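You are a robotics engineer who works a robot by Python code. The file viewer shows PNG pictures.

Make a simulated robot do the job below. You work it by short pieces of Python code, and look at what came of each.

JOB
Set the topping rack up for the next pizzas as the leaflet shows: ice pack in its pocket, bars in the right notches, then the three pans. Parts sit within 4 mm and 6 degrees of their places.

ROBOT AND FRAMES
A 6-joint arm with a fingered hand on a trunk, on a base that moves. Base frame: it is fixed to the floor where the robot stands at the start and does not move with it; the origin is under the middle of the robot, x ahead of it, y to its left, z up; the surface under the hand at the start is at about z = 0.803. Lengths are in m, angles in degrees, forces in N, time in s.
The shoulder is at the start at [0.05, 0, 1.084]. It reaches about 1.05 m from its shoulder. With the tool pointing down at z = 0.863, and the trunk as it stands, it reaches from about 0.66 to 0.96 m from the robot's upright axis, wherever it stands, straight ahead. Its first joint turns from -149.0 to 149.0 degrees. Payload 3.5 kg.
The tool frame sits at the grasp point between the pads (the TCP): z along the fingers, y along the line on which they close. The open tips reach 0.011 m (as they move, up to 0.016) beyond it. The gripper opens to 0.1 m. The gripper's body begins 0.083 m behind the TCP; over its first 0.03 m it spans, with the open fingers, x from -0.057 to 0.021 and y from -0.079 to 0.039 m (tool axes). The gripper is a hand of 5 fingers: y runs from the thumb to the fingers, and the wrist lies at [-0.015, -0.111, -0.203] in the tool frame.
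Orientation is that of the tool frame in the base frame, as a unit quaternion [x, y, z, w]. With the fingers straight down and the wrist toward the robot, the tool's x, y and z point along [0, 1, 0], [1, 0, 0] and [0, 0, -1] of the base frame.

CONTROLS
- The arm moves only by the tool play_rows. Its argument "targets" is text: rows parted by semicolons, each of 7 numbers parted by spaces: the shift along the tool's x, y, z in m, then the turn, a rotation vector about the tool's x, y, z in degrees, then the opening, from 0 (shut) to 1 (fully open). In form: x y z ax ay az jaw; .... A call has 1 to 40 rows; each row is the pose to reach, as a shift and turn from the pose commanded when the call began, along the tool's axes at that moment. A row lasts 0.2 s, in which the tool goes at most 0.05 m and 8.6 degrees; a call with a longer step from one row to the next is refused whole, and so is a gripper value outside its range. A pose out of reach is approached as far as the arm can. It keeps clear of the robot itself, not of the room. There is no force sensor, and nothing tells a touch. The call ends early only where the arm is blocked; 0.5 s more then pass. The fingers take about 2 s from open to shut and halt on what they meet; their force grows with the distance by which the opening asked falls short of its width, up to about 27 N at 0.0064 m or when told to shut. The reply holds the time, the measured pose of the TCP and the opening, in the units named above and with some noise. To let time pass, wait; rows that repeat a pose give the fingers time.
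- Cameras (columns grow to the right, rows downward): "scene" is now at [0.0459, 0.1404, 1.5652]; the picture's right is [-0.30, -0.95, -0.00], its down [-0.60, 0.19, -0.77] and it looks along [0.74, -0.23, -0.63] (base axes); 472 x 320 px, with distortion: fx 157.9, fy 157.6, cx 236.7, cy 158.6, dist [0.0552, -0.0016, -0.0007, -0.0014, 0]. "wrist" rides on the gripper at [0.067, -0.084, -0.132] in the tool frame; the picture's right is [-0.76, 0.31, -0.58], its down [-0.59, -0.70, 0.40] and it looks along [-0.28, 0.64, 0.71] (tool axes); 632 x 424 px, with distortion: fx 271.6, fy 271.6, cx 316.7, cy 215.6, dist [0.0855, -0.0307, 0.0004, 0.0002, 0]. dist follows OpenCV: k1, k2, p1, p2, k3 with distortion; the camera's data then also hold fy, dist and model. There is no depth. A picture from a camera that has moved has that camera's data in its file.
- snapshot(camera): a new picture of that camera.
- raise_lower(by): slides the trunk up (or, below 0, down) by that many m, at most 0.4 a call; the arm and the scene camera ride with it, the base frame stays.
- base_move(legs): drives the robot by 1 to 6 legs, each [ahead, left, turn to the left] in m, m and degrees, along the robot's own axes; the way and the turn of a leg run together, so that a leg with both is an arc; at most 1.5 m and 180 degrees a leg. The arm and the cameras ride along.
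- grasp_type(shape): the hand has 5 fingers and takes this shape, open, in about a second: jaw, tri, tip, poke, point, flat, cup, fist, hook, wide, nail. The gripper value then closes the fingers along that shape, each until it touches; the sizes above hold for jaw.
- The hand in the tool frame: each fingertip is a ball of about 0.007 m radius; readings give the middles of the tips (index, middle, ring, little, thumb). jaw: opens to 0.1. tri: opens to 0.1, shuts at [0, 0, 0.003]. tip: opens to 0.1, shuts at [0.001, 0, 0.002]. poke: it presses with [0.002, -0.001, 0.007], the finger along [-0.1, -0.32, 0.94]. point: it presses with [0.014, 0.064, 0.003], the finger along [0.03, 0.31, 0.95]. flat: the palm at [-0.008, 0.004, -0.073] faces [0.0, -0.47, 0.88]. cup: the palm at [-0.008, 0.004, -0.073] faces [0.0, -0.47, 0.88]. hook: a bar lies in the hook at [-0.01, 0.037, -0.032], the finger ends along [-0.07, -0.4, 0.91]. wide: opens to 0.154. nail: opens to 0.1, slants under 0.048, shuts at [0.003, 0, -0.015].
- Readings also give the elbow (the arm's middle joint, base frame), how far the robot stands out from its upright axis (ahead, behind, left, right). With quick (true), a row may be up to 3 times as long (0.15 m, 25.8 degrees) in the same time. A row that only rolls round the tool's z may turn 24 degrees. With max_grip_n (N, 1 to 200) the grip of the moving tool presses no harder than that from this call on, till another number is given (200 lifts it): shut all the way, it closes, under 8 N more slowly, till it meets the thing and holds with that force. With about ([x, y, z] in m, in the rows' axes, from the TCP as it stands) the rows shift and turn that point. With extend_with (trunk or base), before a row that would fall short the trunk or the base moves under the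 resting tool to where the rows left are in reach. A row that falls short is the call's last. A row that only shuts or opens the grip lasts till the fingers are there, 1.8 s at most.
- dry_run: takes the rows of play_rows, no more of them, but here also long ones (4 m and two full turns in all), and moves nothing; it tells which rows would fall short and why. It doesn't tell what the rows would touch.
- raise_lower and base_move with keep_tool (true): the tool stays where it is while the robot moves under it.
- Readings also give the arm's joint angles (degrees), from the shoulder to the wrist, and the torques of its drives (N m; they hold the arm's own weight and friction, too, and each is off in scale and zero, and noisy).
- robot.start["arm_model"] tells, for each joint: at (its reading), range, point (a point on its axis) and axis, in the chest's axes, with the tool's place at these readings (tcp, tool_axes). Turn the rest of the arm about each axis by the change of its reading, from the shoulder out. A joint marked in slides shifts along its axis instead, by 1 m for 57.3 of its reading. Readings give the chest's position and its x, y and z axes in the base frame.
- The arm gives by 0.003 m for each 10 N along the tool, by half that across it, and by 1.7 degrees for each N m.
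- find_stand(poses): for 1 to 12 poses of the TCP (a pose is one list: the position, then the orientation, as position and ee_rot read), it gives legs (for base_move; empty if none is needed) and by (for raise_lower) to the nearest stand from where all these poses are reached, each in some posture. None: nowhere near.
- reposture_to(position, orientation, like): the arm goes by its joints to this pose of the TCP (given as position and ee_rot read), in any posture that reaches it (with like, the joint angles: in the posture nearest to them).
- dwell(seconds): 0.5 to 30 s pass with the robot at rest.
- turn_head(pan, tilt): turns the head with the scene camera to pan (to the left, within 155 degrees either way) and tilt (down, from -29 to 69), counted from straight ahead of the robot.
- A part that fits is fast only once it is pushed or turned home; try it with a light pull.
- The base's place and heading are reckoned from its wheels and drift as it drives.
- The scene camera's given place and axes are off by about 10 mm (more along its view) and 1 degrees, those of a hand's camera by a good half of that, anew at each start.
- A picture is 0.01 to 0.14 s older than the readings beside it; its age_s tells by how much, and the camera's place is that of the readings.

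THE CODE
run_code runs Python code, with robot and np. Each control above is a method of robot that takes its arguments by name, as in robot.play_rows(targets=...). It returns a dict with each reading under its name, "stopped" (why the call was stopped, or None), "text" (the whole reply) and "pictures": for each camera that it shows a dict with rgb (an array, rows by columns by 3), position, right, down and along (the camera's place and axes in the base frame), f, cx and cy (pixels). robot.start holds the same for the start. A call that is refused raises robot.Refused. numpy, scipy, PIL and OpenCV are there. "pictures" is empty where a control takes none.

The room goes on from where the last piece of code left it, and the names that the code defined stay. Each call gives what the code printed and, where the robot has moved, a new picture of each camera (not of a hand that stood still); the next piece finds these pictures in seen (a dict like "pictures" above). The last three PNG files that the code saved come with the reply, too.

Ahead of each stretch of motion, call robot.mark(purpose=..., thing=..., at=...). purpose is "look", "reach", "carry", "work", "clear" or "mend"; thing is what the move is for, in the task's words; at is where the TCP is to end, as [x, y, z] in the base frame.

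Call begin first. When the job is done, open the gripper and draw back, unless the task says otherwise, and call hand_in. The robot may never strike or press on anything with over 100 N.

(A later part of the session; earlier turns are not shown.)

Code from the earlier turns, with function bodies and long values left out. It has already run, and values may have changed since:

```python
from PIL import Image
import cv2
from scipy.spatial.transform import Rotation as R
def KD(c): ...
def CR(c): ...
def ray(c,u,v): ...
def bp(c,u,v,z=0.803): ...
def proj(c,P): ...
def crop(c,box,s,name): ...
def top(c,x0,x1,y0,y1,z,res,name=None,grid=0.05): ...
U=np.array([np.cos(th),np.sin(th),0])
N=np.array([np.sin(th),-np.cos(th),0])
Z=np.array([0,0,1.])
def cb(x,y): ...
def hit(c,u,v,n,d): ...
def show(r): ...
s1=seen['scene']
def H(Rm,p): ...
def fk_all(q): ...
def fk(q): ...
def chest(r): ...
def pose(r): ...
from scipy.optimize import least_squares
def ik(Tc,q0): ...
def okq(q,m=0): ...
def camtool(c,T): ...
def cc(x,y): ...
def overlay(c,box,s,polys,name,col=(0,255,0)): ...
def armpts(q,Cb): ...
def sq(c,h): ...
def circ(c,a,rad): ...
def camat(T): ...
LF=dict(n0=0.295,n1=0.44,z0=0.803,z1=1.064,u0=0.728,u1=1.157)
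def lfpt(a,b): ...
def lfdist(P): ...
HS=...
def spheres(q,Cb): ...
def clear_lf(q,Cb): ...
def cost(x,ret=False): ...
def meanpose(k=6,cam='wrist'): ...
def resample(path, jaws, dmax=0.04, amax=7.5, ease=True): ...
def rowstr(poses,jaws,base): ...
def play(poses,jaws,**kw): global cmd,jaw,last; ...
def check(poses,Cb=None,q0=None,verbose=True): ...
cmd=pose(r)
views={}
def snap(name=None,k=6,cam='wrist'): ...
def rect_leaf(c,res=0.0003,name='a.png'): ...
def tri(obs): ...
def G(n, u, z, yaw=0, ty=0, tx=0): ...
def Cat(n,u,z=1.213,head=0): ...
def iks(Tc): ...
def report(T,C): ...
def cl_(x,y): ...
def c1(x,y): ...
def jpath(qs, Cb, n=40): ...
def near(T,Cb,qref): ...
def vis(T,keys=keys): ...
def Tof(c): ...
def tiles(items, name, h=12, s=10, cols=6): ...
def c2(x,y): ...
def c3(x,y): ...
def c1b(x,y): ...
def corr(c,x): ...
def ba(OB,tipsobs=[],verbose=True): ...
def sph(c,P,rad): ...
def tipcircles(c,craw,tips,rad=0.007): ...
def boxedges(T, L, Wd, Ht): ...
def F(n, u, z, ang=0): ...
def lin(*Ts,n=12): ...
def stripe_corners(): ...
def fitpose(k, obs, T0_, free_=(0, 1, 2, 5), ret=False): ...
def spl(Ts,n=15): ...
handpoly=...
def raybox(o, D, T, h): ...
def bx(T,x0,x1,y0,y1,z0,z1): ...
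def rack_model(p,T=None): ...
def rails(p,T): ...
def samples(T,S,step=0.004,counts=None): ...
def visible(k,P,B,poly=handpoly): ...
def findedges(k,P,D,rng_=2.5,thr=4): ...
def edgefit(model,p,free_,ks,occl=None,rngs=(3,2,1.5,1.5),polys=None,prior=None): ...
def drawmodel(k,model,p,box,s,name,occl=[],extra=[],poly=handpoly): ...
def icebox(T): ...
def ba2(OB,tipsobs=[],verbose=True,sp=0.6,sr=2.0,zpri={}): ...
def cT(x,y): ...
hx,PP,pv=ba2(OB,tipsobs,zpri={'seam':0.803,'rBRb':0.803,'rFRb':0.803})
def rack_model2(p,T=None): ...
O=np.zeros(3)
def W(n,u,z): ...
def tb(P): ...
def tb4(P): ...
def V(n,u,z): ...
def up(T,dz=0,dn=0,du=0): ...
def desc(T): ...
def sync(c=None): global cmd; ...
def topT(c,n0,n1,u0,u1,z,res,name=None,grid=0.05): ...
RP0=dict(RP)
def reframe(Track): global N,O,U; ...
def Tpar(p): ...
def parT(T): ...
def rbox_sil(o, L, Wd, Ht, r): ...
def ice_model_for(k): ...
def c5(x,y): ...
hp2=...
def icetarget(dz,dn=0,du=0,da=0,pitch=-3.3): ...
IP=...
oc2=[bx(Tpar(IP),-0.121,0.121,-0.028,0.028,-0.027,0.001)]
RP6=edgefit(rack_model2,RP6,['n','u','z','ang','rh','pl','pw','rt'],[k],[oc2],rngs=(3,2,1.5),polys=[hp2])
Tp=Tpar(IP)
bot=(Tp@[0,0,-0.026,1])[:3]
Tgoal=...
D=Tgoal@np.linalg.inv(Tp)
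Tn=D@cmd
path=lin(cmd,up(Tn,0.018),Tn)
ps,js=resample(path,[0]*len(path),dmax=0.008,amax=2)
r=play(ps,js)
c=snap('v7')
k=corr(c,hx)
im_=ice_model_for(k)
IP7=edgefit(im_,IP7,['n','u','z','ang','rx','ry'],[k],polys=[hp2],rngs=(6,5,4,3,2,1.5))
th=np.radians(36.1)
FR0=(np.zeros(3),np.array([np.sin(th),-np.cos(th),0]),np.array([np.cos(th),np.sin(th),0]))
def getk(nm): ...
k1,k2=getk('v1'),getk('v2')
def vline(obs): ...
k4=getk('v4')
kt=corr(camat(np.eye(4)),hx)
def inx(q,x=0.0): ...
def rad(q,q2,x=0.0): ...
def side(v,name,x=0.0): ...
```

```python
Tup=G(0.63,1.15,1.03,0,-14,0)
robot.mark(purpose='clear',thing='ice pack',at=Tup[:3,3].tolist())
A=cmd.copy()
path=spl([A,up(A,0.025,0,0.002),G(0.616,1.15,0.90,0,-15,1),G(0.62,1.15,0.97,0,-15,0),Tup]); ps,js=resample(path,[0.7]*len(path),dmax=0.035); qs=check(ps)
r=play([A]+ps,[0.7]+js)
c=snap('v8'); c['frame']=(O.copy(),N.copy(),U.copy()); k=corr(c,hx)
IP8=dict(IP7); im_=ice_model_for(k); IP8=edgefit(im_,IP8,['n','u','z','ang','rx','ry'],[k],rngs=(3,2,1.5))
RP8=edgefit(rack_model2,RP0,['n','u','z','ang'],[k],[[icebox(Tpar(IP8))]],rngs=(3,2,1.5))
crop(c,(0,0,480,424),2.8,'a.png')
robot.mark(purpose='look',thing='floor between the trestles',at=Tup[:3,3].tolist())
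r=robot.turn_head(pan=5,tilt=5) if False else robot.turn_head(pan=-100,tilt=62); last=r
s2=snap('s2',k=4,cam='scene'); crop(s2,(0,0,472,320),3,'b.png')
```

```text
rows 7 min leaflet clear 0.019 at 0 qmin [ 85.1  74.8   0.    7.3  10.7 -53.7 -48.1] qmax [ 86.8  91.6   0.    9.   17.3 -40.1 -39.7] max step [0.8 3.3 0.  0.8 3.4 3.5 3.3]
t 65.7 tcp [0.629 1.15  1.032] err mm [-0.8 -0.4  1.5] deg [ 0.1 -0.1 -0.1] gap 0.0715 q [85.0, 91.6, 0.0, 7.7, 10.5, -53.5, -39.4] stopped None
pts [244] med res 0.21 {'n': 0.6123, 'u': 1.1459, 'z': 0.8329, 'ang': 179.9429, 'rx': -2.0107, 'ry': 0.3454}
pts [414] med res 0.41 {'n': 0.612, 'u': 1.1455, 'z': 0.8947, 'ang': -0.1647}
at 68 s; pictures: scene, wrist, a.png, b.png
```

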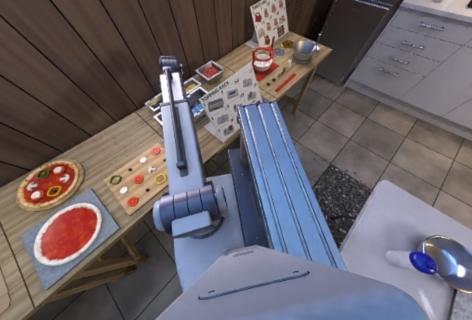

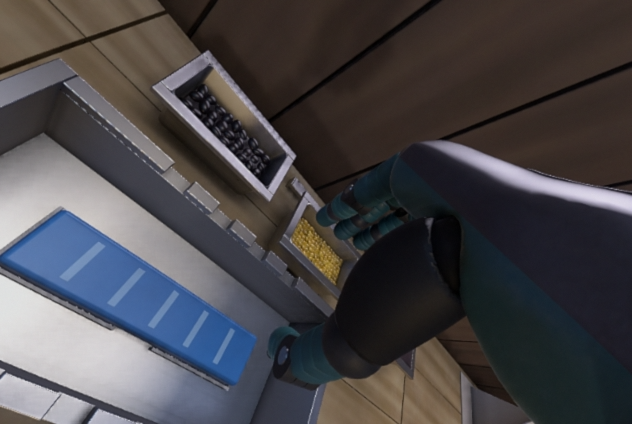

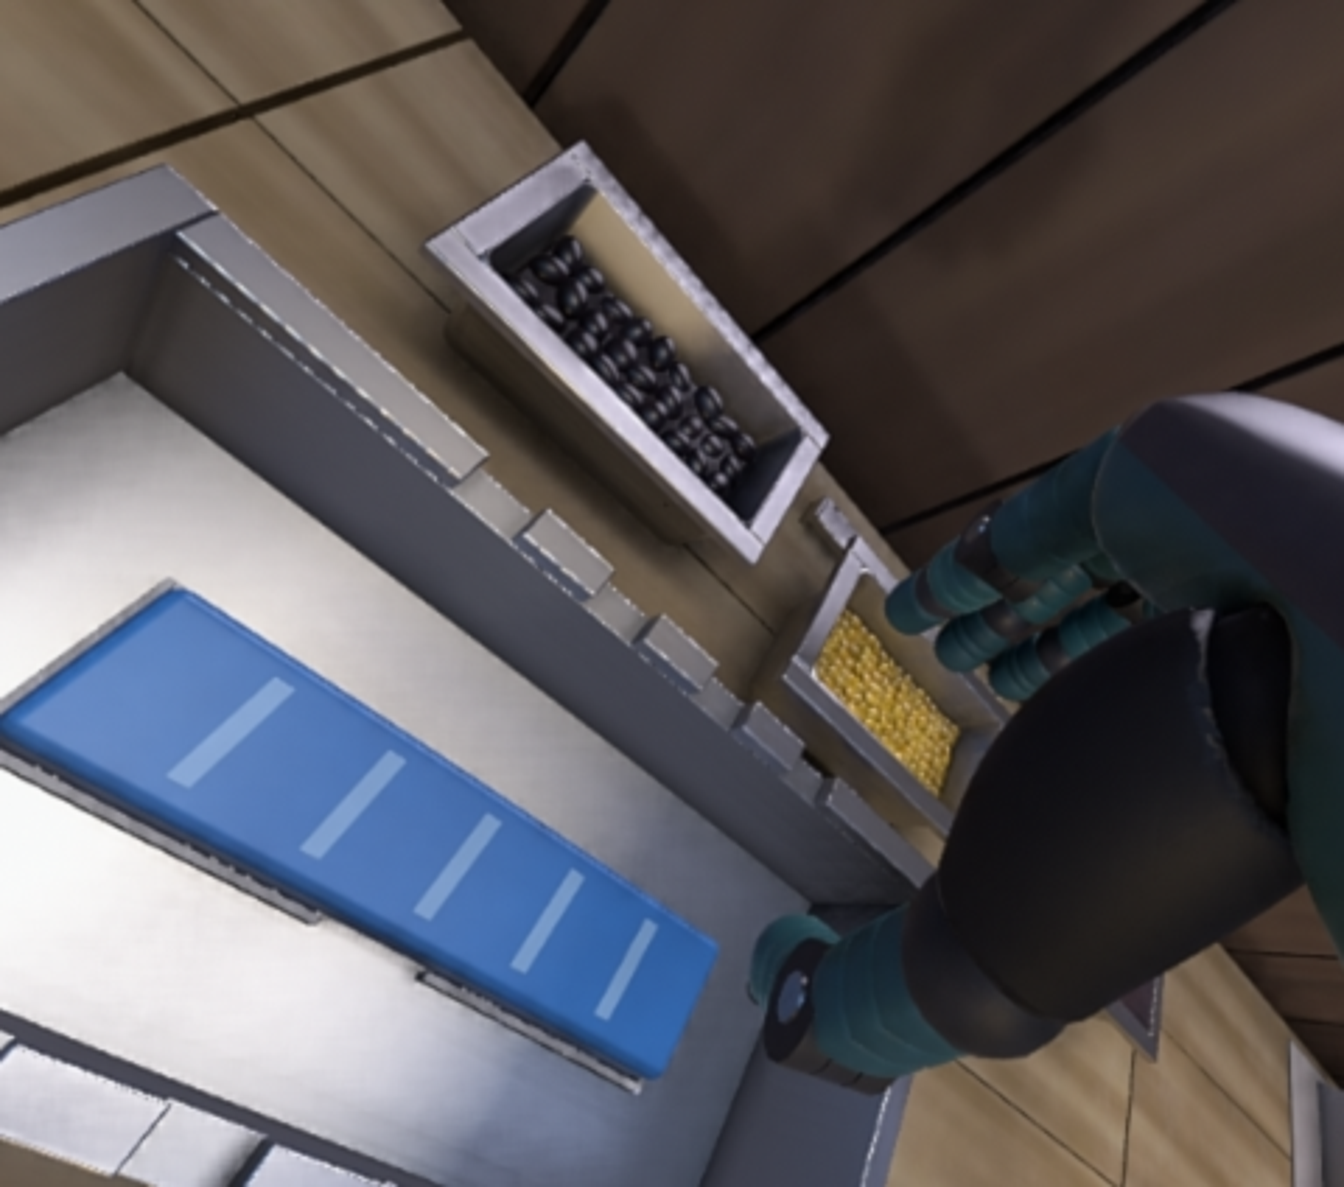

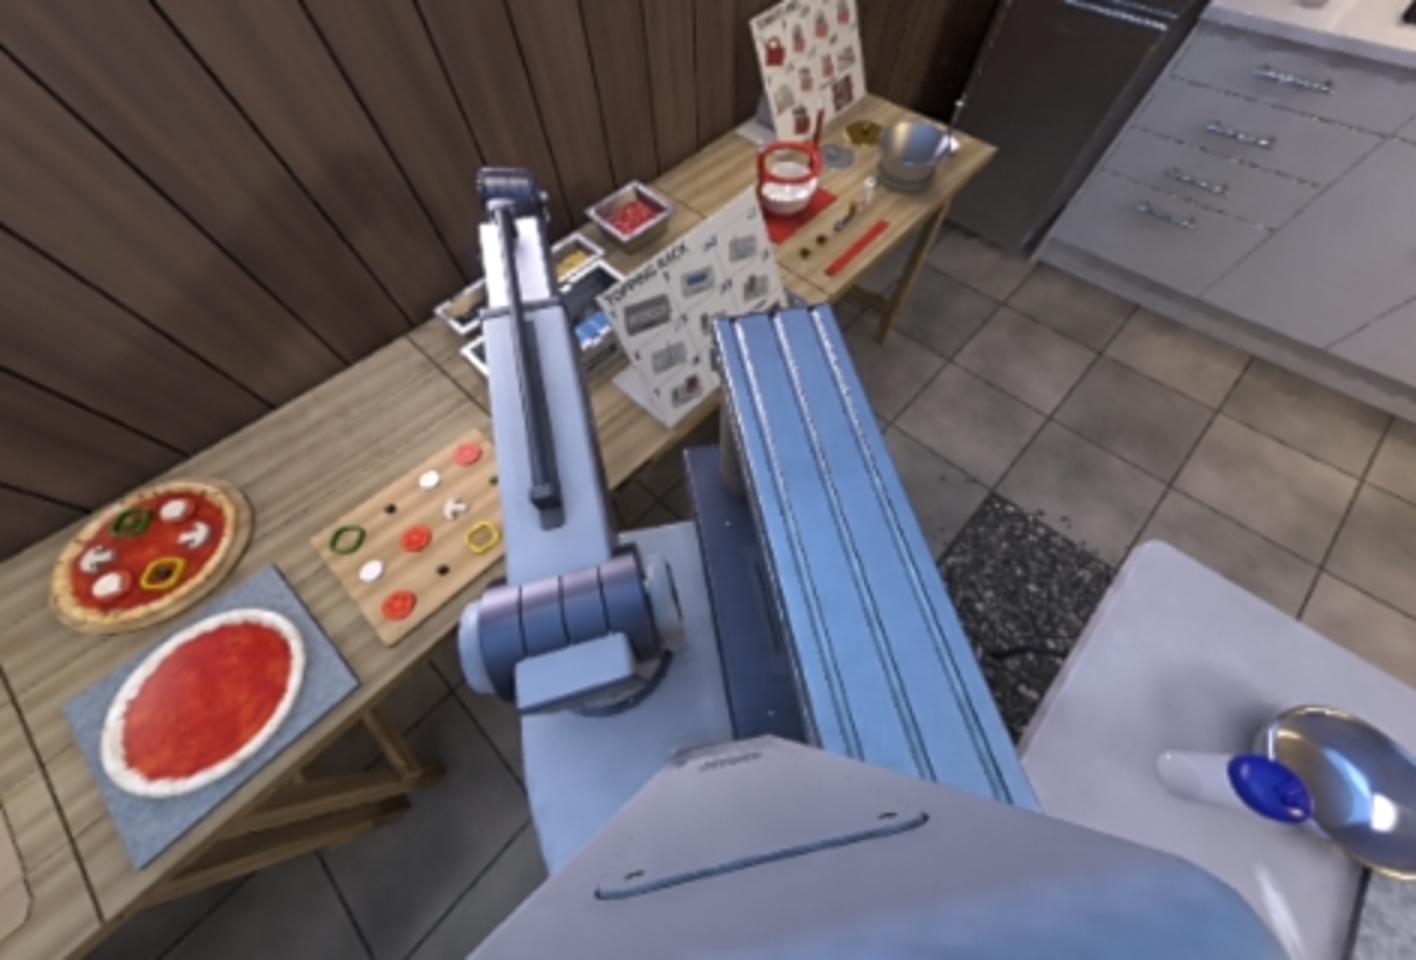

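```python
Cb=chest(last); Ci=np.linalg.inv(Cb)
def c6(x,y): return (x/3-0.5,y/3-0.5)
print('cam',tb(s2['position']),(Ci@np.r_[s2['position'],1]).round(3))
for nm,q,z in [('shelf right',(692,522),1.08),('shelf right2',(620,535),1.08),('shelf front',(522,740),1.08),('shelf front',(548,860),1.08),('shelf back',(735,735),1.08),('beam',(718,320),1.5),('beam',(830,305),1.5),('beam',(718,320),1.4),('beam',(830,305),1.4),('white table',(1150,540),0.75),('white table',(1020,750),0.75),('foot',(440,775),0),('foot',(405,810),0),('foot',(885,342),0),('edge',(130,905),0.802),('edge',(670,440),0.802),('leafTL',(598,294),1.063),('leafTR',(756,187),1.063),('leafBL',(670,426),0.803)]:
    P=bp(s2,*c6(*q),z); print(nm,'table',tb(P),'chest',(Ci@np.r_[P,1])[:3].round(3))
crop(s2,(140,40,260,200),8,'a.png')
# head camera correction from known points
def calib_scene(s,obs):
    def f(x): 
        k=corr(s,x*1e-3); return np.r_[np.concatenate([proj(k,P)[0]-uv for P,uv in obs])/0.5,x[:3]/10,x[3:]/17]
    so=least_squares(f,np.zeros(6)); print(so.x.round(1),np.sqrt(np.mean(so.fun**2))); return so.x*1e-3
sx=calib_scene(s2,[(W(0.444,1.143,1.063),c6(598,294)),(W(0.441,0.722,1.063),c6(756,187)),(W(0.485,1.141,0.802),c6(612,380)),(W(0.876,1.31,0.865),c6(434,312)),(W(0.7025,1.339,0.894),c6(461,351)),(W(0.896,0.844,0.865),c6(586,211)),(W(0.891,0.669,0.865),c6(636,179)),(W(0.735,0.849,0.865),c6(626,242))])
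ks2=corr(s2,sx)
for nm,q,z in [('foot',(440,775),0),('foot',(405,810),0),('foot',(885,342),0),('edge',(130,905),0.802),('edge',(670,440),0.802),('leafBL',(670,426),0.803),('white table',(1150,540),0.75),('white table',(1020,750),0.75)]: print(nm,tb(bp(ks2,*c6(*q),z)))
s1['frame']=FR0; views['s1']=s1
def gets(nm):
    v=views[nm]; k=corr(v,sx); o,n,u=v['frame']; M=np.stack([N,U,Z],1)@np.stack([n,u,Z]); k['position']=O+M@(k['position']-o)
    for a in ('right','down','along'): k[a]=M@k[a]
    return k
ks1=gets('s1')
for px in [(260,274),(203,227),(196,222),(156,192)]: print('foot s1',px,tb(bp(ks1,*px,0)))
crop(s1,(170,170,300,290),8,'b.png')
```

```text
cam [-0.15   1.477  1.661] [-0.057  0.099  0.448  1.   ]
shelf right table [0.035 1.321 1.08 ] chest [-0.074 -0.143 -0.133]
shelf right2 table [0.09  1.398 1.08 ] chest [ 0.021 -0.142 -0.133]
shelf front table [-0.009  1.619  1.08 ] chest [ 0.14   0.069 -0.134]
shelf front table [-0.108  1.659  1.08 ] chest [ 0.113  0.173 -0.134]
shelf back table [-0.17   1.463  1.08 ] chest [-0.081  0.106 -0.133]
beam table [-0.037  1.353  1.5  ] chest [-0.089 -0.066  0.287]
beam table [-0.069  1.31   1.5  ] chest [-0.143 -0.066  0.287]
beam table [0.034 1.276 1.4  ] chest [-0.11  -0.168  0.187]
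beam table [-0.018  1.207  1.4  ] chest [-0.196 -0.168  0.187]
white table table [-0.536  0.639  0.75 ] chest [-0.962 -0.089 -0.462]
white table table [-0.526  1.147  0.75 ] chest [-0.547  0.205 -0.463]
foot table [ 0.354  2.09  -0.   ] chest [ 0.733  0.056 -1.215]
foot table [0.352 2.196 0.   ] chest [ 0.817  0.121 -1.215]
foot table [ 0.363 -0.224  0.   ] chest [-1.124 -1.325 -1.21 ]
edge table [0.277 2.124 0.802] chest [ 0.716  0.139 -0.413]
edge table [0.291 1.143 0.802] chest [-0.065 -0.455 -0.411]
leafTL table [0.468 1.119 1.063] chest [ 0.021 -0.611 -0.15 ]
leafTR table [0.467 0.694 1.063] chest [-0.321 -0.863 -0.149]
leafBL table [0.316 1.118 0.803] chest [-0.07 -0.49 -0.41]
[ -3.8  13.3  -5.5 -11.   -2.4  14.1] 0.7674650451555803
foot [0.354 2.123 0.   ]
foot [0.354 2.23  0.   ]
foot [ 0.327 -0.167  0.   ]
edge [0.28  2.15  0.802]
edge [0.276 1.166 0.802]
leafBL [0.3   1.141 0.803]
white table [-0.549  0.68   0.75 ]
white table [-0.536  1.179  0.75 ]
foot s1 (260, 274) [0.33  0.619 0.   ]
foot s1 (203, 227) [0.333 1.328 0.   ]
foot s1 (196, 222) [0.328 1.434 0.   ]
foot s1 (156, 192) [0.316 2.18  0.   ]
at 68 s; pictures: a.png, b.png
```

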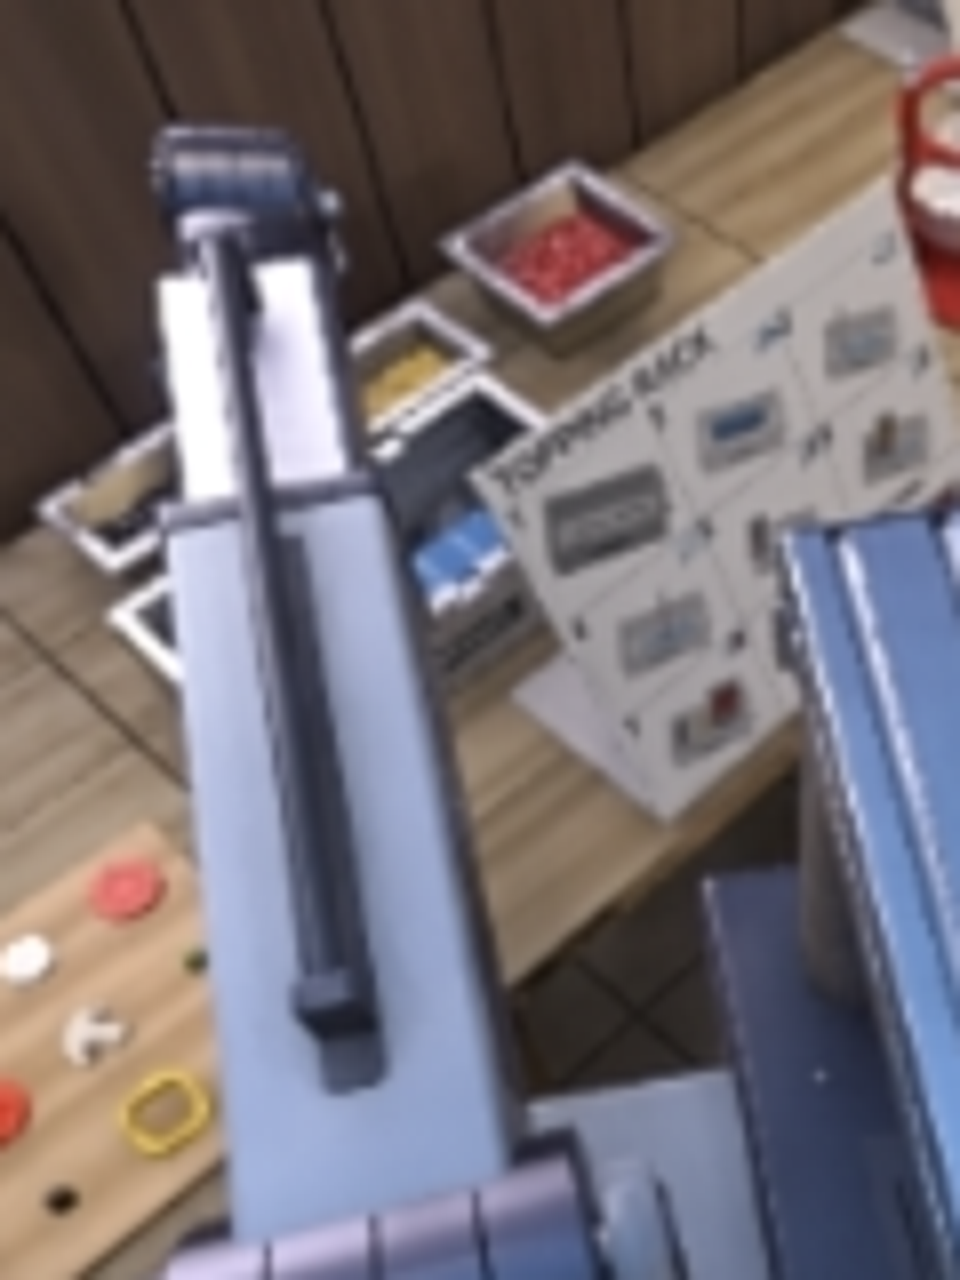

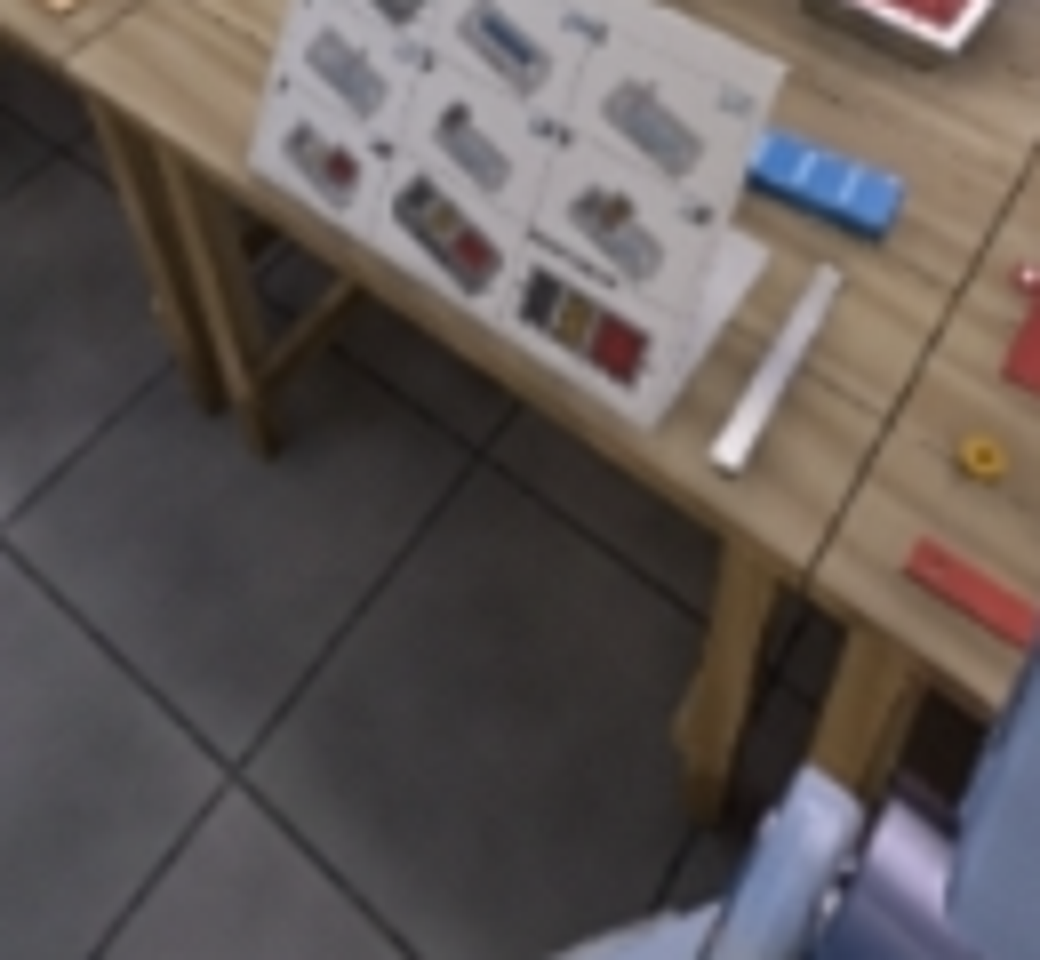

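```python
def tubeoverlay(ks,q,Cb,box,s,name,wi=0.034,hi=0.034,wo=0.042,ho=0.042,Lo=0.372):
    sh,el,wr,ax2,ax6,T=armpts(q,Cb); d=(el-sh)/np.linalg.norm(el-sh); e=np.cross(d,ax2)
    def sq(c,w,h): return [c+a*w*ax2+b*h*e for a,b in [(1,1),(1,-1),(-1,-1),(-1,1),(1,1)]]
    A,B,C_,D=sq(el,wi,hi),sq(sh+d*Lo,wi,hi),sq(sh+d*Lo,wo,ho),sq(sh+d*0.08,wo,ho)
    overlay(ks,box,s,[A,C_]+[[A[i],B[i]] for i in range(4)]+[[C_[i],D[i]] for i in range(4)]+[circ(wr+ax6*t,ax6,0.028) for t in (-0.035,0.035)],name)
tubeoverlay(ks2,last['joint angles'],Cb,(140,45,230,200),8,'a.png')
q1=[55.5,109.4,0.0,5.3,29.9,-86.8,-51.1]; C1=H(R.from_euler('z',0.06,degrees=True).as_matrix(),[0.2961,0.257,1.2129])
tubeoverlay(corr(s1,sx),q1,C1,(290,105,420,320),5,'b.png')
```

```text
at 68 s; pictures: a.png, b.png
```

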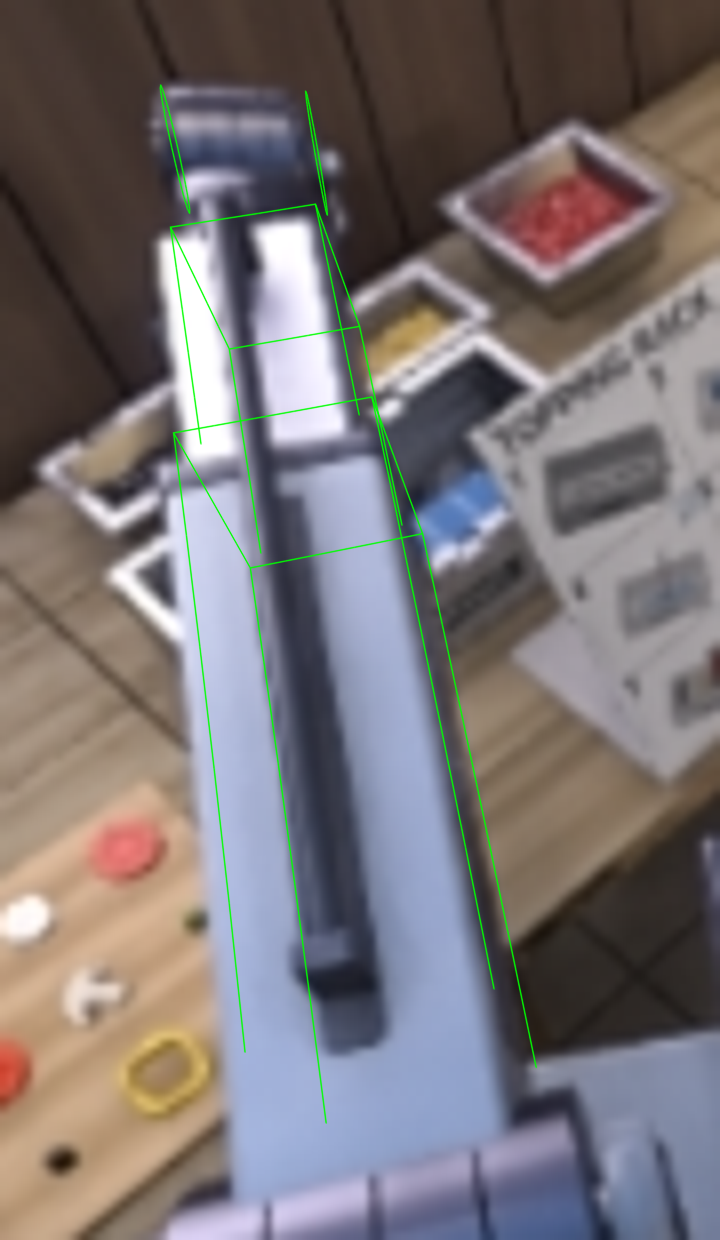

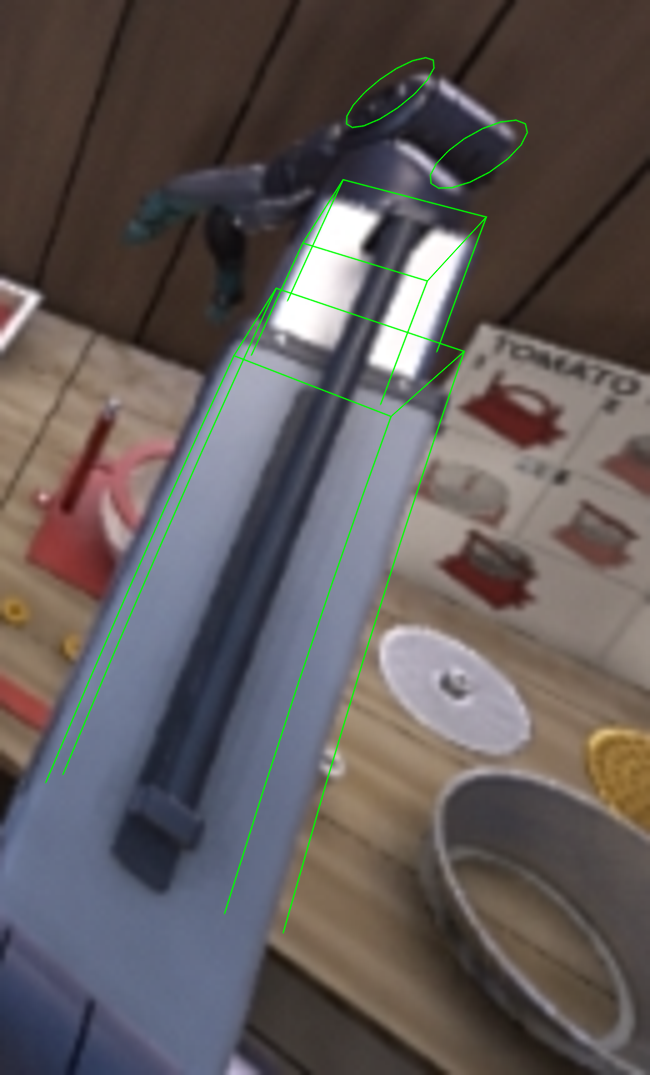

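```python
def lfcloud():
    a=np.linspace(0,1,60); P=[lfpt(t,1) for t in a]+[lfpt(t,1)+V(0.004,0,-0.002) for t in a]+[lfpt(s,t) for s in (0,1) for t in a]+[lfpt(s,t) for s in np.linspace(0,1,14) for t in np.linspace(0,0.95,10)]
    for u in (0.802,1.056): P+=[W(0.475,u,0.803)+(W(0.42,u,1.02)-W(0.475,u,0.803))*t for t in np.linspace(0,1,15)]
    return np.array(P)
LF.update(n0=0.298,n1=0.441,z1=1.064,u0=0.721,u1=1.143)
LC=lfcloud()
def clear_lf(q,Cb,det=False):
    sh,el,wr,ax2,ax6,T=armpts(q,Cb); L=np.linalg.norm(el-sh); d=(el-sh)/L; ax2=ax2/np.linalg.norm(ax2); e=np.cross(d,ax2); Q=(LC-sh)@np.stack([d,ax2,e],1)
    def bd(x0,x1,h): return np.linalg.norm(np.maximum(np.abs(Q-[(x0+x1)/2,0,0])-[(x1-x0)/2,h,h],0),axis=1).min()
    S=np.array([np.r_[el+d*0.02,0.038],np.r_[el+d*0.05,0.036],np.r_[el+d*0.075,0.034]]+[np.r_[wr+ax6*t,0.034] for t in (-0.018,0,0.018)]+[np.r_[T[:3,:3]@h[:3]+T[:3,3],h[3]] for h in HS])
    ds=(np.linalg.norm(S[:,None,:3]-LC[None],axis=2).min(1)-S[:,3])
    o=[bd(0,0.36,0.046),bd(0,L,0.036),ds[:6].min(),ds[6:].min()]
    return np.round(o,3) if det else min(o)
def Cat(n,u,z=1.213,head=0):
    # head: turn to the left from facing the table
    return H(np.stack([N,U,Z],1)@R.from_euler('z',head,degrees=True).as_matrix(),W(n,u,z))
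def rep(T,C):
    o=iks(np.linalg.inv(C)@T); ok=[q for q in o if okq(q,1) and q[5]<0] or [q for q in o if okq(q,1)]
    if not ok: q=[q for q in o if q[5]<0][0]; return '  X(s%.0f,p%.0f)'%(q[3],q[5])
    q=ok[0]; return '%.3f(s%.0f,p%.0f)'%(clear_lf(q,C),q[3],q[5])
tasks={'bar2':G(0.905,0.9975,0.813,-2.4,-5,2),'bar2 tx5':G(0.905,0.9975,0.813,-2.4,0,5),'n1+':G(0.612,1.228,0.895,90,0,2),'n1-':G(0.612,1.228,0.895,-90,0,2),'n3+':G(0.612,1.12,0.895,90,0,0),'n3-':G(0.612,1.12,0.895,-90,0,0),'bar1':G(0.395,0.669,0.813,90,0,0),
'blk+':G(0.828,1.218,0.855,90,-8),'blk-':G(0.828,1.218,0.855,-90,0),'yel+':G(0.794,0.998,0.855,90,-8),'yel-':G(0.794,0.998,0.855,-90,0),'red0':G(0.814,0.758,0.855,0,-8),'red+':G(0.814,0.758,0.855,90,-8),
'Pblk0':G(0.612,1.282,0.887,0,-8),'Pblk180':G(0.612,1.282,0.887,180,-8),'Pyel0':G(0.612,1.174,0.887,0,-8),'Pyel180':G(0.612,1.174,0.887,180,-8),'Pred+':G(0.612,1.039,0.887,90,-8),'Pred-':G(0.612,1.039,0.887,-90,-8),'Pred0':G(0.612,1.039,0.887,0,-8)}
stands=[(0.15,0.98),(0.12,0.98),(0.08,1.0),(0.0,1.0),(0,1.2),(-0.02,1.35),(-0.02,0.5)]
print('%-9s'%'',*['%-17s'%str(s) for s in stands])
for nm,T in tasks.items(): print('%-9s'%nm,*['%-17s'%rep(T,Cat(*s)) for s in stands])
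```

```text
(0.15, 0.98)      (0.12, 0.98)      (0.08, 1.0)       (0.0, 1.0)        (0, 1.2)          (-0.02, 1.35)     (-0.02, 0.5)     
bar2      0.022(s9,p-38)    0.017(s10,p-39)   0.011(s12,p-39)   0.011(s17,p-41)   0.009(s18,p-41)     X(s22,p-43)       X(s26,p-54)    
bar2 tx5  0.025(s9,p-41)    0.021(s11,p-42)   0.015(s13,p-42)   0.015(s17,p-44)     X(s19,p-46)       X(s23,p-49)       X(s26,p-53)    
n1+         X(s-1,p-68)     0.031(s1,p-69)    0.029(s2,p-72)    0.035(s7,p-74)    0.035(s6,p-85)    0.034(s10,p-93)     X(s22,p-59)    
n1-       0.041(s3,p-102)   0.038(s5,p-101)   0.040(s6,p-100)   0.060(s10,p-99)   0.109(s5,p-88)    0.149(s6,p-80)      X(s30,p-112)   
n3+         X(s-2,p-76)       X(s-1,p-77)     0.029(s2,p-79)    0.033(s6,p-80)    0.031(s8,p-92)    0.029(s12,p-99)   0.028(s18,p-60)  
n3-       0.029(s0,p-97)    0.027(s2,p-97)    0.026(s3,p-95)    0.031(s7,p-94)    0.053(s5,p-82)    0.085(s6,p-74)      X(s26,p-112)   
bar1      0.031(s2,p-101)   0.031(s3,p-101)   0.031(s5,p-101)   0.031(s7,p-100)   0.031(s16,p-108)    X(s24,p-111)      X(s-3,p-64)    
blk+      0.037(s9,p-66)    0.034(s11,p-66)   0.029(s13,p-68)   0.031(s18,p-70)   0.031(s17,p-79)     X(s20,p-86)       X(s30,p-55)    
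blk-      0.037(s14,p-97)   0.034(s15,p-97)   0.032(s17,p-95)     X(s21,p-95)     0.088(s18,p-87)   0.163(s18,p-80)     X(s38,p-109)   
yel+      0.034(s7,p-78)    0.030(s9,p-78)    0.025(s11,p-79)   0.028(s16,p-80)   0.026(s19,p-89)     X(s24,p-95)       X(s22,p-59)    
yel-      0.033(s8,p-86)    0.029(s9,p-86)    0.025(s11,p-85)   0.027(s16,p-85)   0.027(s15,p-76)   0.041(s18,p-70)     X(s28,p-104)   
red0      0.021(s5,p-38)    0.017(s6,p-38)    0.016(s9,p-39)    0.016(s13,p-40)   0.014(s18,p-45)     X(s24,p-49)     0.020(s15,p-48)  
red+      0.033(s13,p-91)   0.029(s14,p-91)   0.032(s17,p-91)     X(s21,p-90)       X(s27,p-98)       X(s33,p-102)    0.107(s18,p-68)  
Pblk0       X(s-2,p-57)       X(s-0,p-56)     0.039(s0,p-54)    0.061(s4,p-53)      X(s-0,p-41)     0.113(s0,p-38)      X(s26,p-72)    
Pblk180   0.042(s7,p-108)   0.039(s9,p-109)   0.037(s10,p-110)  0.041(s15,p-112)    X(s12,p-116)      X(s13,p-118)      X(s32,p-103)   
Pyel0       X(s-5,p-48)       X(s-4,p-48)       X(s-3,p-46)     0.011(s1,p-46)      X(s-1,p-38)     0.028(s2,p-39)      X(s21,p-69)    
Pyel180   0.041(s5,p-110)   0.038(s7,p-111)   0.034(s8,p-113)     X(s13,p-114)      X(s12,p-117)      X(s14,p-118)      X(s28,p-105)   
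Pred+       X(s-3,p-75)       X(s-2,p-75)     0.017(s1,p-77)    0.023(s5,p-78)    0.020(s8,p-91)    0.019(s14,p-98)   0.018(s14,p-55)  
Pred-       X(s-0,p-96)     0.023(s1,p-96)    0.021(s3,p-95)    0.026(s7,p-95)    0.027(s6,p-84)    0.037(s9,p-76)      X(s23,p-114)   
Pred0       X(s-8,p-36)       X(s-7,p-37)       X(s-5,p-37)       X(s-1,p-39)     0.005(s1,p-38)    0.005(s5,p-43)    0.002(s15,p-64)
at 68 s; pictures: none, as the robot has not moved
```

```python
views['v8']['frame']=(O.copy(),N.copy(),U.copy()); k8=getk('v8'); kl=getk('leaf')
print('seam a',vline([(k1,c1(1015,688)),(k1,c1(1190,525)),(k2,c2(1055,945)),(k4,c3(790,338)),(k4,c3(1200,25)),(k8,c3(890,528))]))
print('seam b',vline([(k1,c1(975,478)),(k8,c3(762,334)),(k8,c3(1200,20)),(k4,c3(600,50)),(kl,cl_(450,520))]))
sync(views['v8'])
Ta=G(0.785,1.09,1.03,-2,-3,0)
path=lin(cmd,Ta); ps,js=resample(path,list(np.linspace(0.7,0.64,len(path)))); qs=check(ps)
Cb=chest(last); p0=Cb[:3,3].copy(); hd=np.arctan2(Cb[1,0],Cb[0,0]); hN=np.arctan2(N[1],N[0])
def leg(pa,ha,pb,hb):
    d=R.from_euler('z',-ha).apply(np.r_[(pb-pa)[:2],0])[:2]; w=hb-ha
    if abs(w)>1e-4:
        Vm=np.array([[np.sin(w),-(1-np.cos(w))],[1-np.cos(w),np.sin(w)]])/w; d=np.linalg.solve(Vm,d)
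    return [round(float(d[0]),4),round(float(d[1]),4),round(float(np.degrees(w)),2)]
pA=W(-0.036,1.05,0); pB=W(0.12,0.98,0)
legs=[leg(p0,hd,pA,hd),leg(pA,hd,pB,hN)]; print(tb(p0),legs)
for n,u,h in [(-0.036,1.465,54),(-0.036,1.25,54),(-0.036,1.05,54),(0.04,1.03,27),(0.12,0.98,0)]: print(rep(Ta,Cat(n,u,head=h)))
robot.mark(purpose='reach',thing='rear bar',at=W(0.906,0.9975,0.813).tolist())
r=play(ps,js)
c=snap('v9'); c['frame']=(O.copy(),N.copy(),U.copy()); crop(c,(0,0,480,424),2.8,'a.png')
```

```text
seam a [0.963  1.0199 0.    ]
seam b [0.9579 1.1851 0.    ]
sync mm [-1.2 -0.1  1.1] deg 0.16
rows 6 min leaflet clear 0.134 at 5 qmin [ 85.1  91.4   0.    8.9  11.5 -58.4 -39.1] qmax [ 85.1  91.7   0.   18.2  17.7 -54.2 -35.4] max step [0.  0.1 0.  2.1 1.4 1.  0.8]
[-0.036  1.465  1.213] [[-0.3334, -0.2466, 0.0], [0.1117, -0.1378, -53.57]]
0.134(s18,p-58)
0.127(s13,p-55)
0.126(s11,p-55)
0.115(s6,p-55)
0.113(s2,p-57)
t 69.3 tcp [0.786 1.092 1.029] err mm [ 1.1  1.7 -0.7] deg [-0.   0.3  0.3] gap 0.0652 q [84.8, 91.5, 0.0, 18.2, 17.5, -58.5, -35.3] stopped None
at 69 s; pictures: scene, wrist, a.png
```

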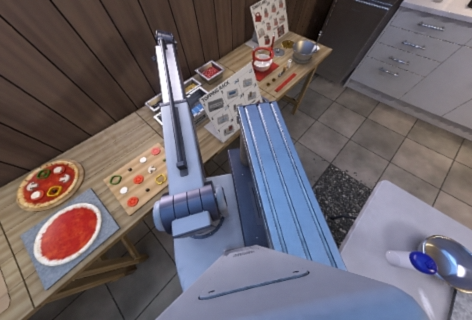

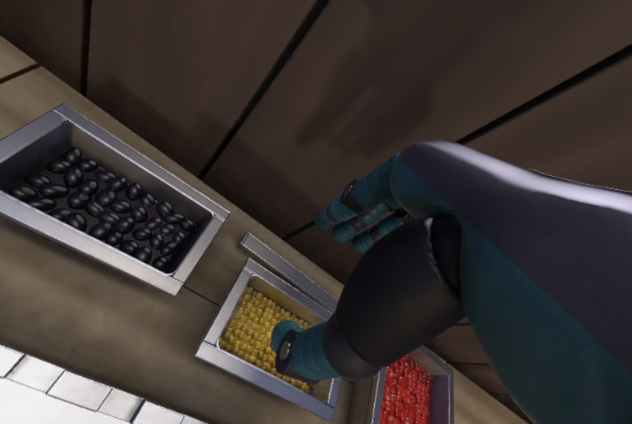

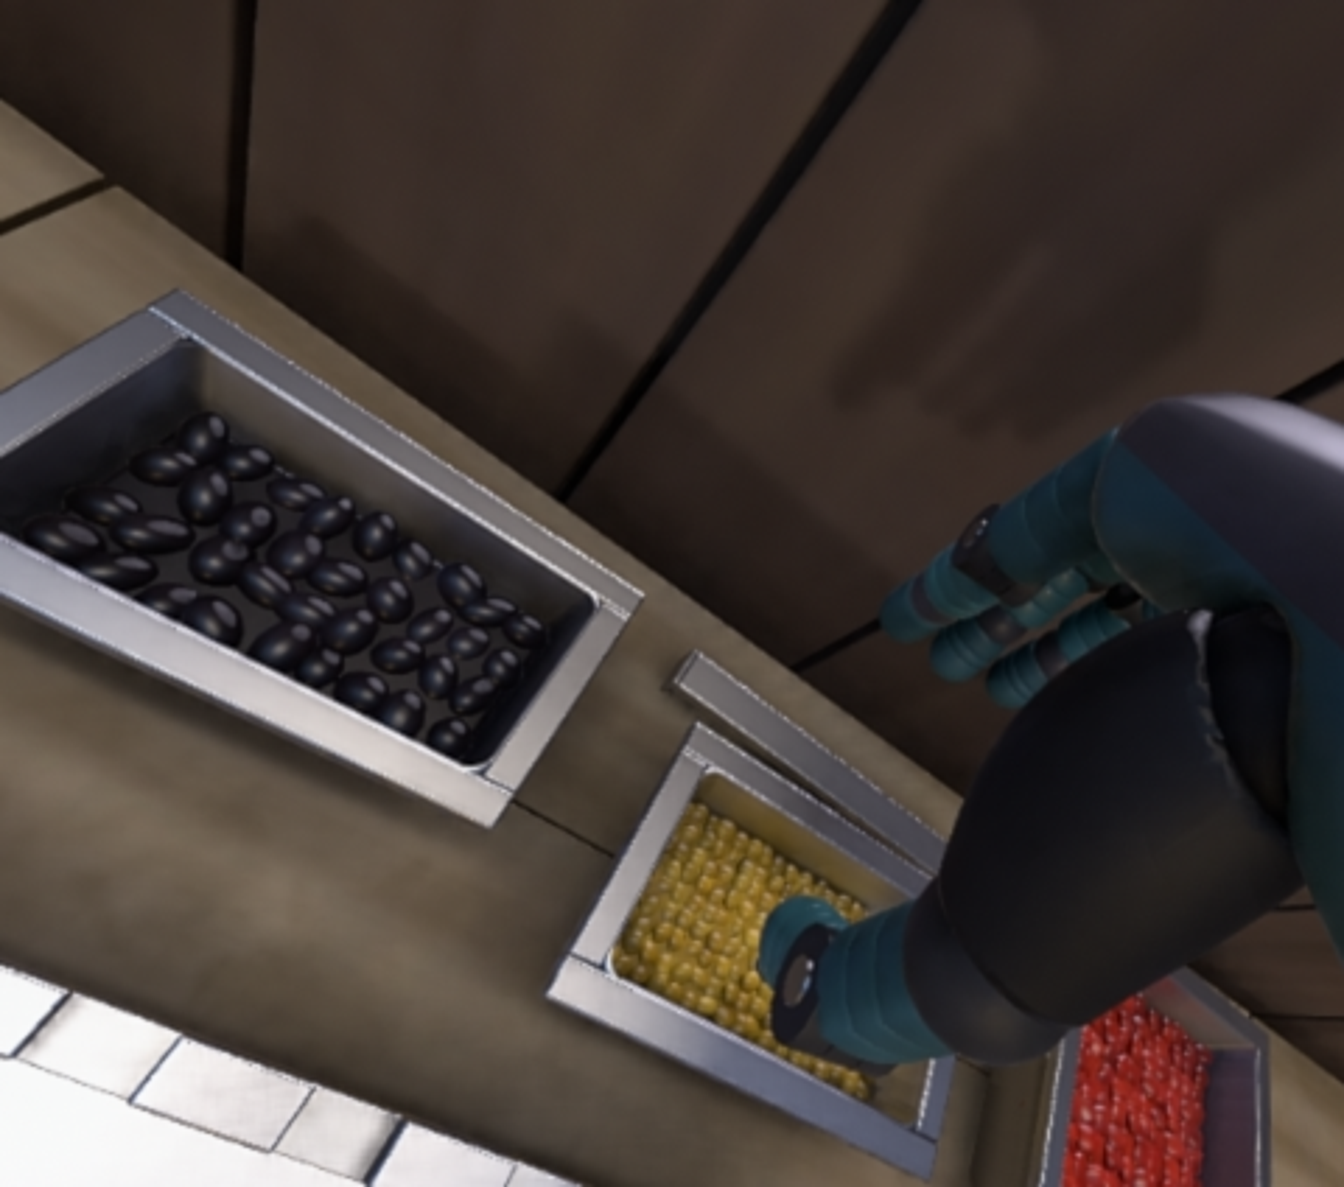

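```python
r=robot.base_move(legs=legs,keep_tool=True); last=r; show(r); print(r['stands out'])
Cb=chest(r); print('base',tb(Cb[:3,3]),'heading vs table',np.degrees(np.arctan2(Cb[:3,0]@U,Cb[:3,0]@N)))
c=snap('v10'); sync(c); k=corr(c,hx)
overlay(k,(0,0,480,424),2.8,[W(*p_) for p_ in [(0.876,1.31,0.865),(0.883,1.1325,0.865),(0.7734,1.125,0.865),(0.844,1.085,0.865),(0.742,1.085,0.865),(0.7426,0.9107,0.865)]],'a.png');
```

```text
stopped None
time 85.7
position [1.3532, 0.0156, 1.0302]
ee_rot [0.955, 0.295, -0.03, 0.009]
finger_gap 0.0649
joint angles [-12.8, 92.1, 0.0, 2.3, -13.7, -57.3, 17.3]
joint torques [-0.67, 14.6, -0.34, -0.41, -0.44, 0.76, 0.22]
robot x, y, heading [0.8687, 0.4896, -53.7]
chest position [0.8652, 0.4868, 1.2131]
trunk travel left (down, up) [-0.709, 0.001]
tcp(n,u,z) [0.784 1.087 1.03 ]
[0.734, 0.344, 0.313, 0.31]
base [0.115 0.977 1.213] heading vs table -0.2586775883715298
sync mm [-1.3 -5.  -0.1] deg 0.55
at 86 s; pictures: scene, wrist, a.png
```

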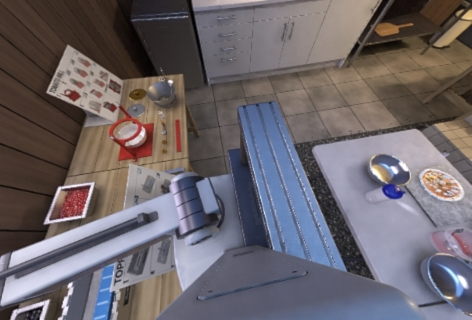

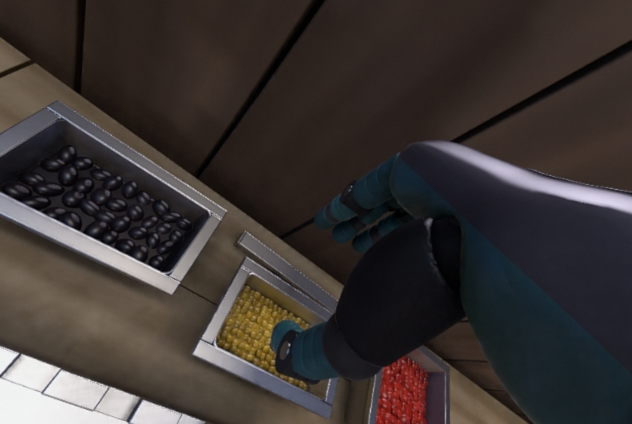

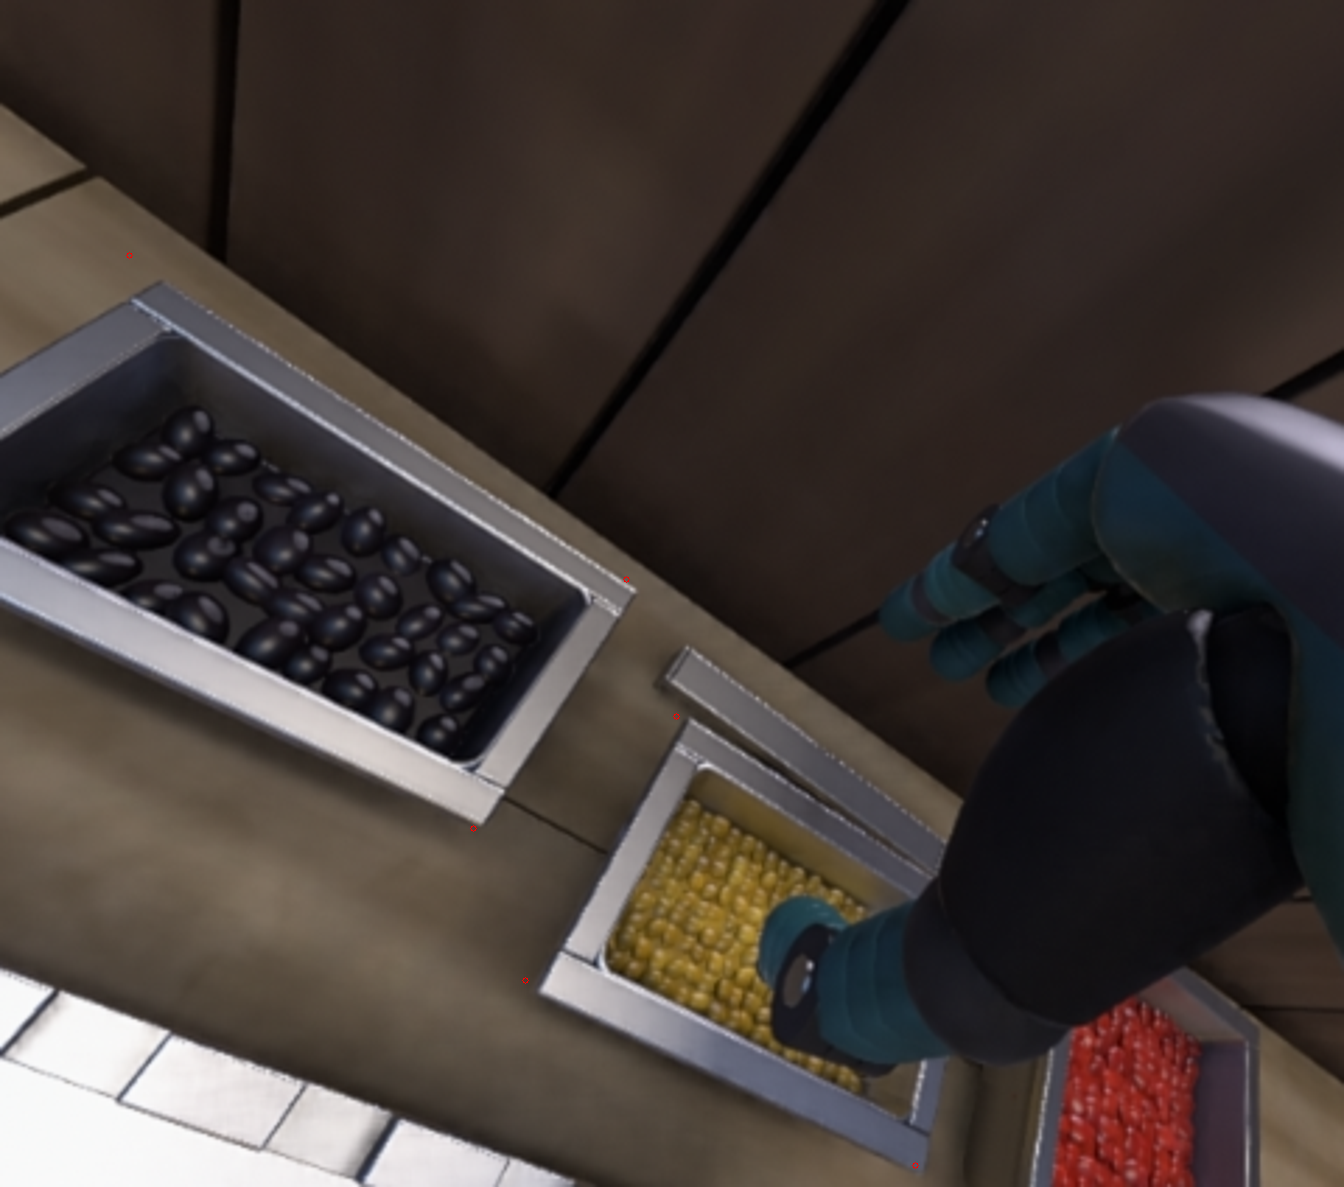

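```python
def rect(a,b,z,cut=0):
    return [((a-cut,b,z),(-a+cut,b,z)),((a-cut,-b,z),(-a+cut,-b,z)),((a,b-cut,z),(a,-b+cut,z)),((-a,b-cut,z),(-a,-b+cut,z))]
def pan_model_for(k=None):
    def m(p):
        T=Tpar(p); a,b=p['L']/2,p['Wd']/2; S=rect(a-p['fw'],b-p['fw'],0,0.007)
        for sgn in (1,-1):
            S+=[((a,sgn*b,0),(-a,sgn*b,0)),((sgn*a,b,0),(sgn*a,-b,0))]
        B=[bx(T,-a,a,-b,b,-p['ft'],0),bx(T,-a+0.014,a-0.014,-b+0.014,b-0.014,-p['Ht'],-0.001)]
        return T,S,B
    return m
def pan_multi(ks):
    # outer outline uses the flange's lower edge where that one is the silhouette
    return pan_model_for()
pm=pan_model_for()
base=dict(rx=0,ry=0,L=0.175,fw=0.0125,ft=0.003,Ht=0.063,z=0.865)
PAN={'black':dict(base,n=0.8262,u=1.2175,ang=2.0,Wd=0.105),'yellow':dict(base,n=0.7935,u=0.9977,ang=0.2,Wd=0.104),'red':dict(base,n=0.8135,u=0.7615,ang=-1.7,Wd=0.16)}
for nm in ('v9',): views[nm]['frame']=(O.copy(),N.copy(),U.copy())
KS={nm:getk(nm) for nm in ['v1','v2','v8','v9','leaf']}
hp3=np.array([(262,335),(275,315),(332,310),(338,280),(355,250),(325,245),(308,220),(325,200),(385,150),(408,135),(470,140),(632,178),(632,424),(560,424),(465,322),(385,372),(360,385),(315,395),(270,380)],np.int32)
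def lfbox():
    o=lfpt(0.5,0.5); e1=U; e2=lfpt(0,1)-lfpt(0,0); L=np.linalg.norm(e2); e2=e2/L
    return (H(np.stack([e1,e2,np.cross(e1,e2)],1),o),np.array([0.215,L/2+0.004,0.004]))
rb=rack_model(RP0)[2]
for nm,vs in [('black',['v1','v2','v8','v9','leaf']),('yellow',['v1','v2','v8','v9','leaf']),('red',['v1','v2','v9','leaf'])]:
    PAN[nm]=edgefit(pm,PAN[nm],['n','u','z','ang','L','Wd','fw'],[KS[v] for v in vs],[rb+[lfbox()]]*5,rngs=(4,3,2,1.5),polys=[handpoly if v in('v1','v2','leaf') else hp3 for v in vs])
def bar_model_for(ks):
    def m(p):
        T=Tpar(p); a,b=p['L']/2,p['Wd']/2; S=rect(a,b,0)+rect(a,b,-p['Ht'])
        return T,S,[bx(T,-a,a,-b,b,-p['Ht'],0)]
    return m
bm=bar_model_for(None)
BAR2=dict(n=0.889,u=0.9975,z=0.8145,ang=-2.4,rx=0,ry=0,L=0.191,Wd=0.02,Ht=0.012)
pb=pm(PAN['yellow'])[2]
BAR2=edgefit(bm,BAR2,['n','u','ang','L','Wd'],[KS[v] for v in ['v1','v2','v8','v9']],[pb]*4,rngs=(3,2,1.5),polys=[handpoly,hp3,hp3,hp3])
def allm(p):
    T=F(p['n'],p['u'],p['z'],p['ang']); S=[];B=[]; T0_=np.linalg.inv(F(RP0['n'],RP0['u'],RP0['z'],RP0['ang']))
    for m,q in parts:
        Tq,Sq,Bq=m(q); M=T0_@Tq; S+=[((M@np.r_[a,1])[:3],(M@np.r_[b,1])[:3]) for a,b in Sq]; B+=[(T@T0_@a,h) for a,h in Bq]
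    return T,S,B
parts=[(rack_model,RP0),(pm,PAN['black']),(pm,PAN['yellow']),(pm,PAN['red']),(bm,BAR2)]
drawmodel(KS['v9'],allm,RP0,(0,0,480,424),2.8,'a.png',poly=hp3)
p_=dict(RP0); p_['u']-=0.005
p_=edgefit(allm,p_,['n','u','z','ang'],[k],rngs=(5,4,3,2,1.5),polys=[hp3])
drawmodel(k,allm,p_,(0,0,480,424),2.8,'b.png',poly=hp3)
```

```text
pts [230, 156, 234, 207, 229] med res 0.25 {'n': 0.8249, 'u': 1.216, 'z': 0.8666, 'ang': 1.9301, 'L': 0.173, 'Wd': 0.1055, 'fw': 0.0135}
pts [227, 190, 118, 162, 115] med res 0.25 {'n': 0.7943, 'u': 0.9974, 'z': 0.8649, 'ang': 0.2201, 'L': 0.1745, 'Wd': 0.1061, 'fw': 0.0132}
pts [241, 24, 89, 169] med res 0.23 {'n': 0.8139, 'u': 0.7597, 'z': 0.8632, 'ang': -1.8743, 'L': 0.176, 'Wd': 0.1627, 'fw': 0.0141}
pts [86, 42, 46, 124] med res 0.23 {'n': 0.8888, 'u': 0.9963, 'ang': -2.0053, 'L': 0.1896, 'Wd': 0.0225}
pts [689] med res 0.24 {'n': 0.6111, 'u': 1.1417, 'z': 0.8953, 'ang': -0.1983}
at 86 s; pictures: a.png, b.png
```

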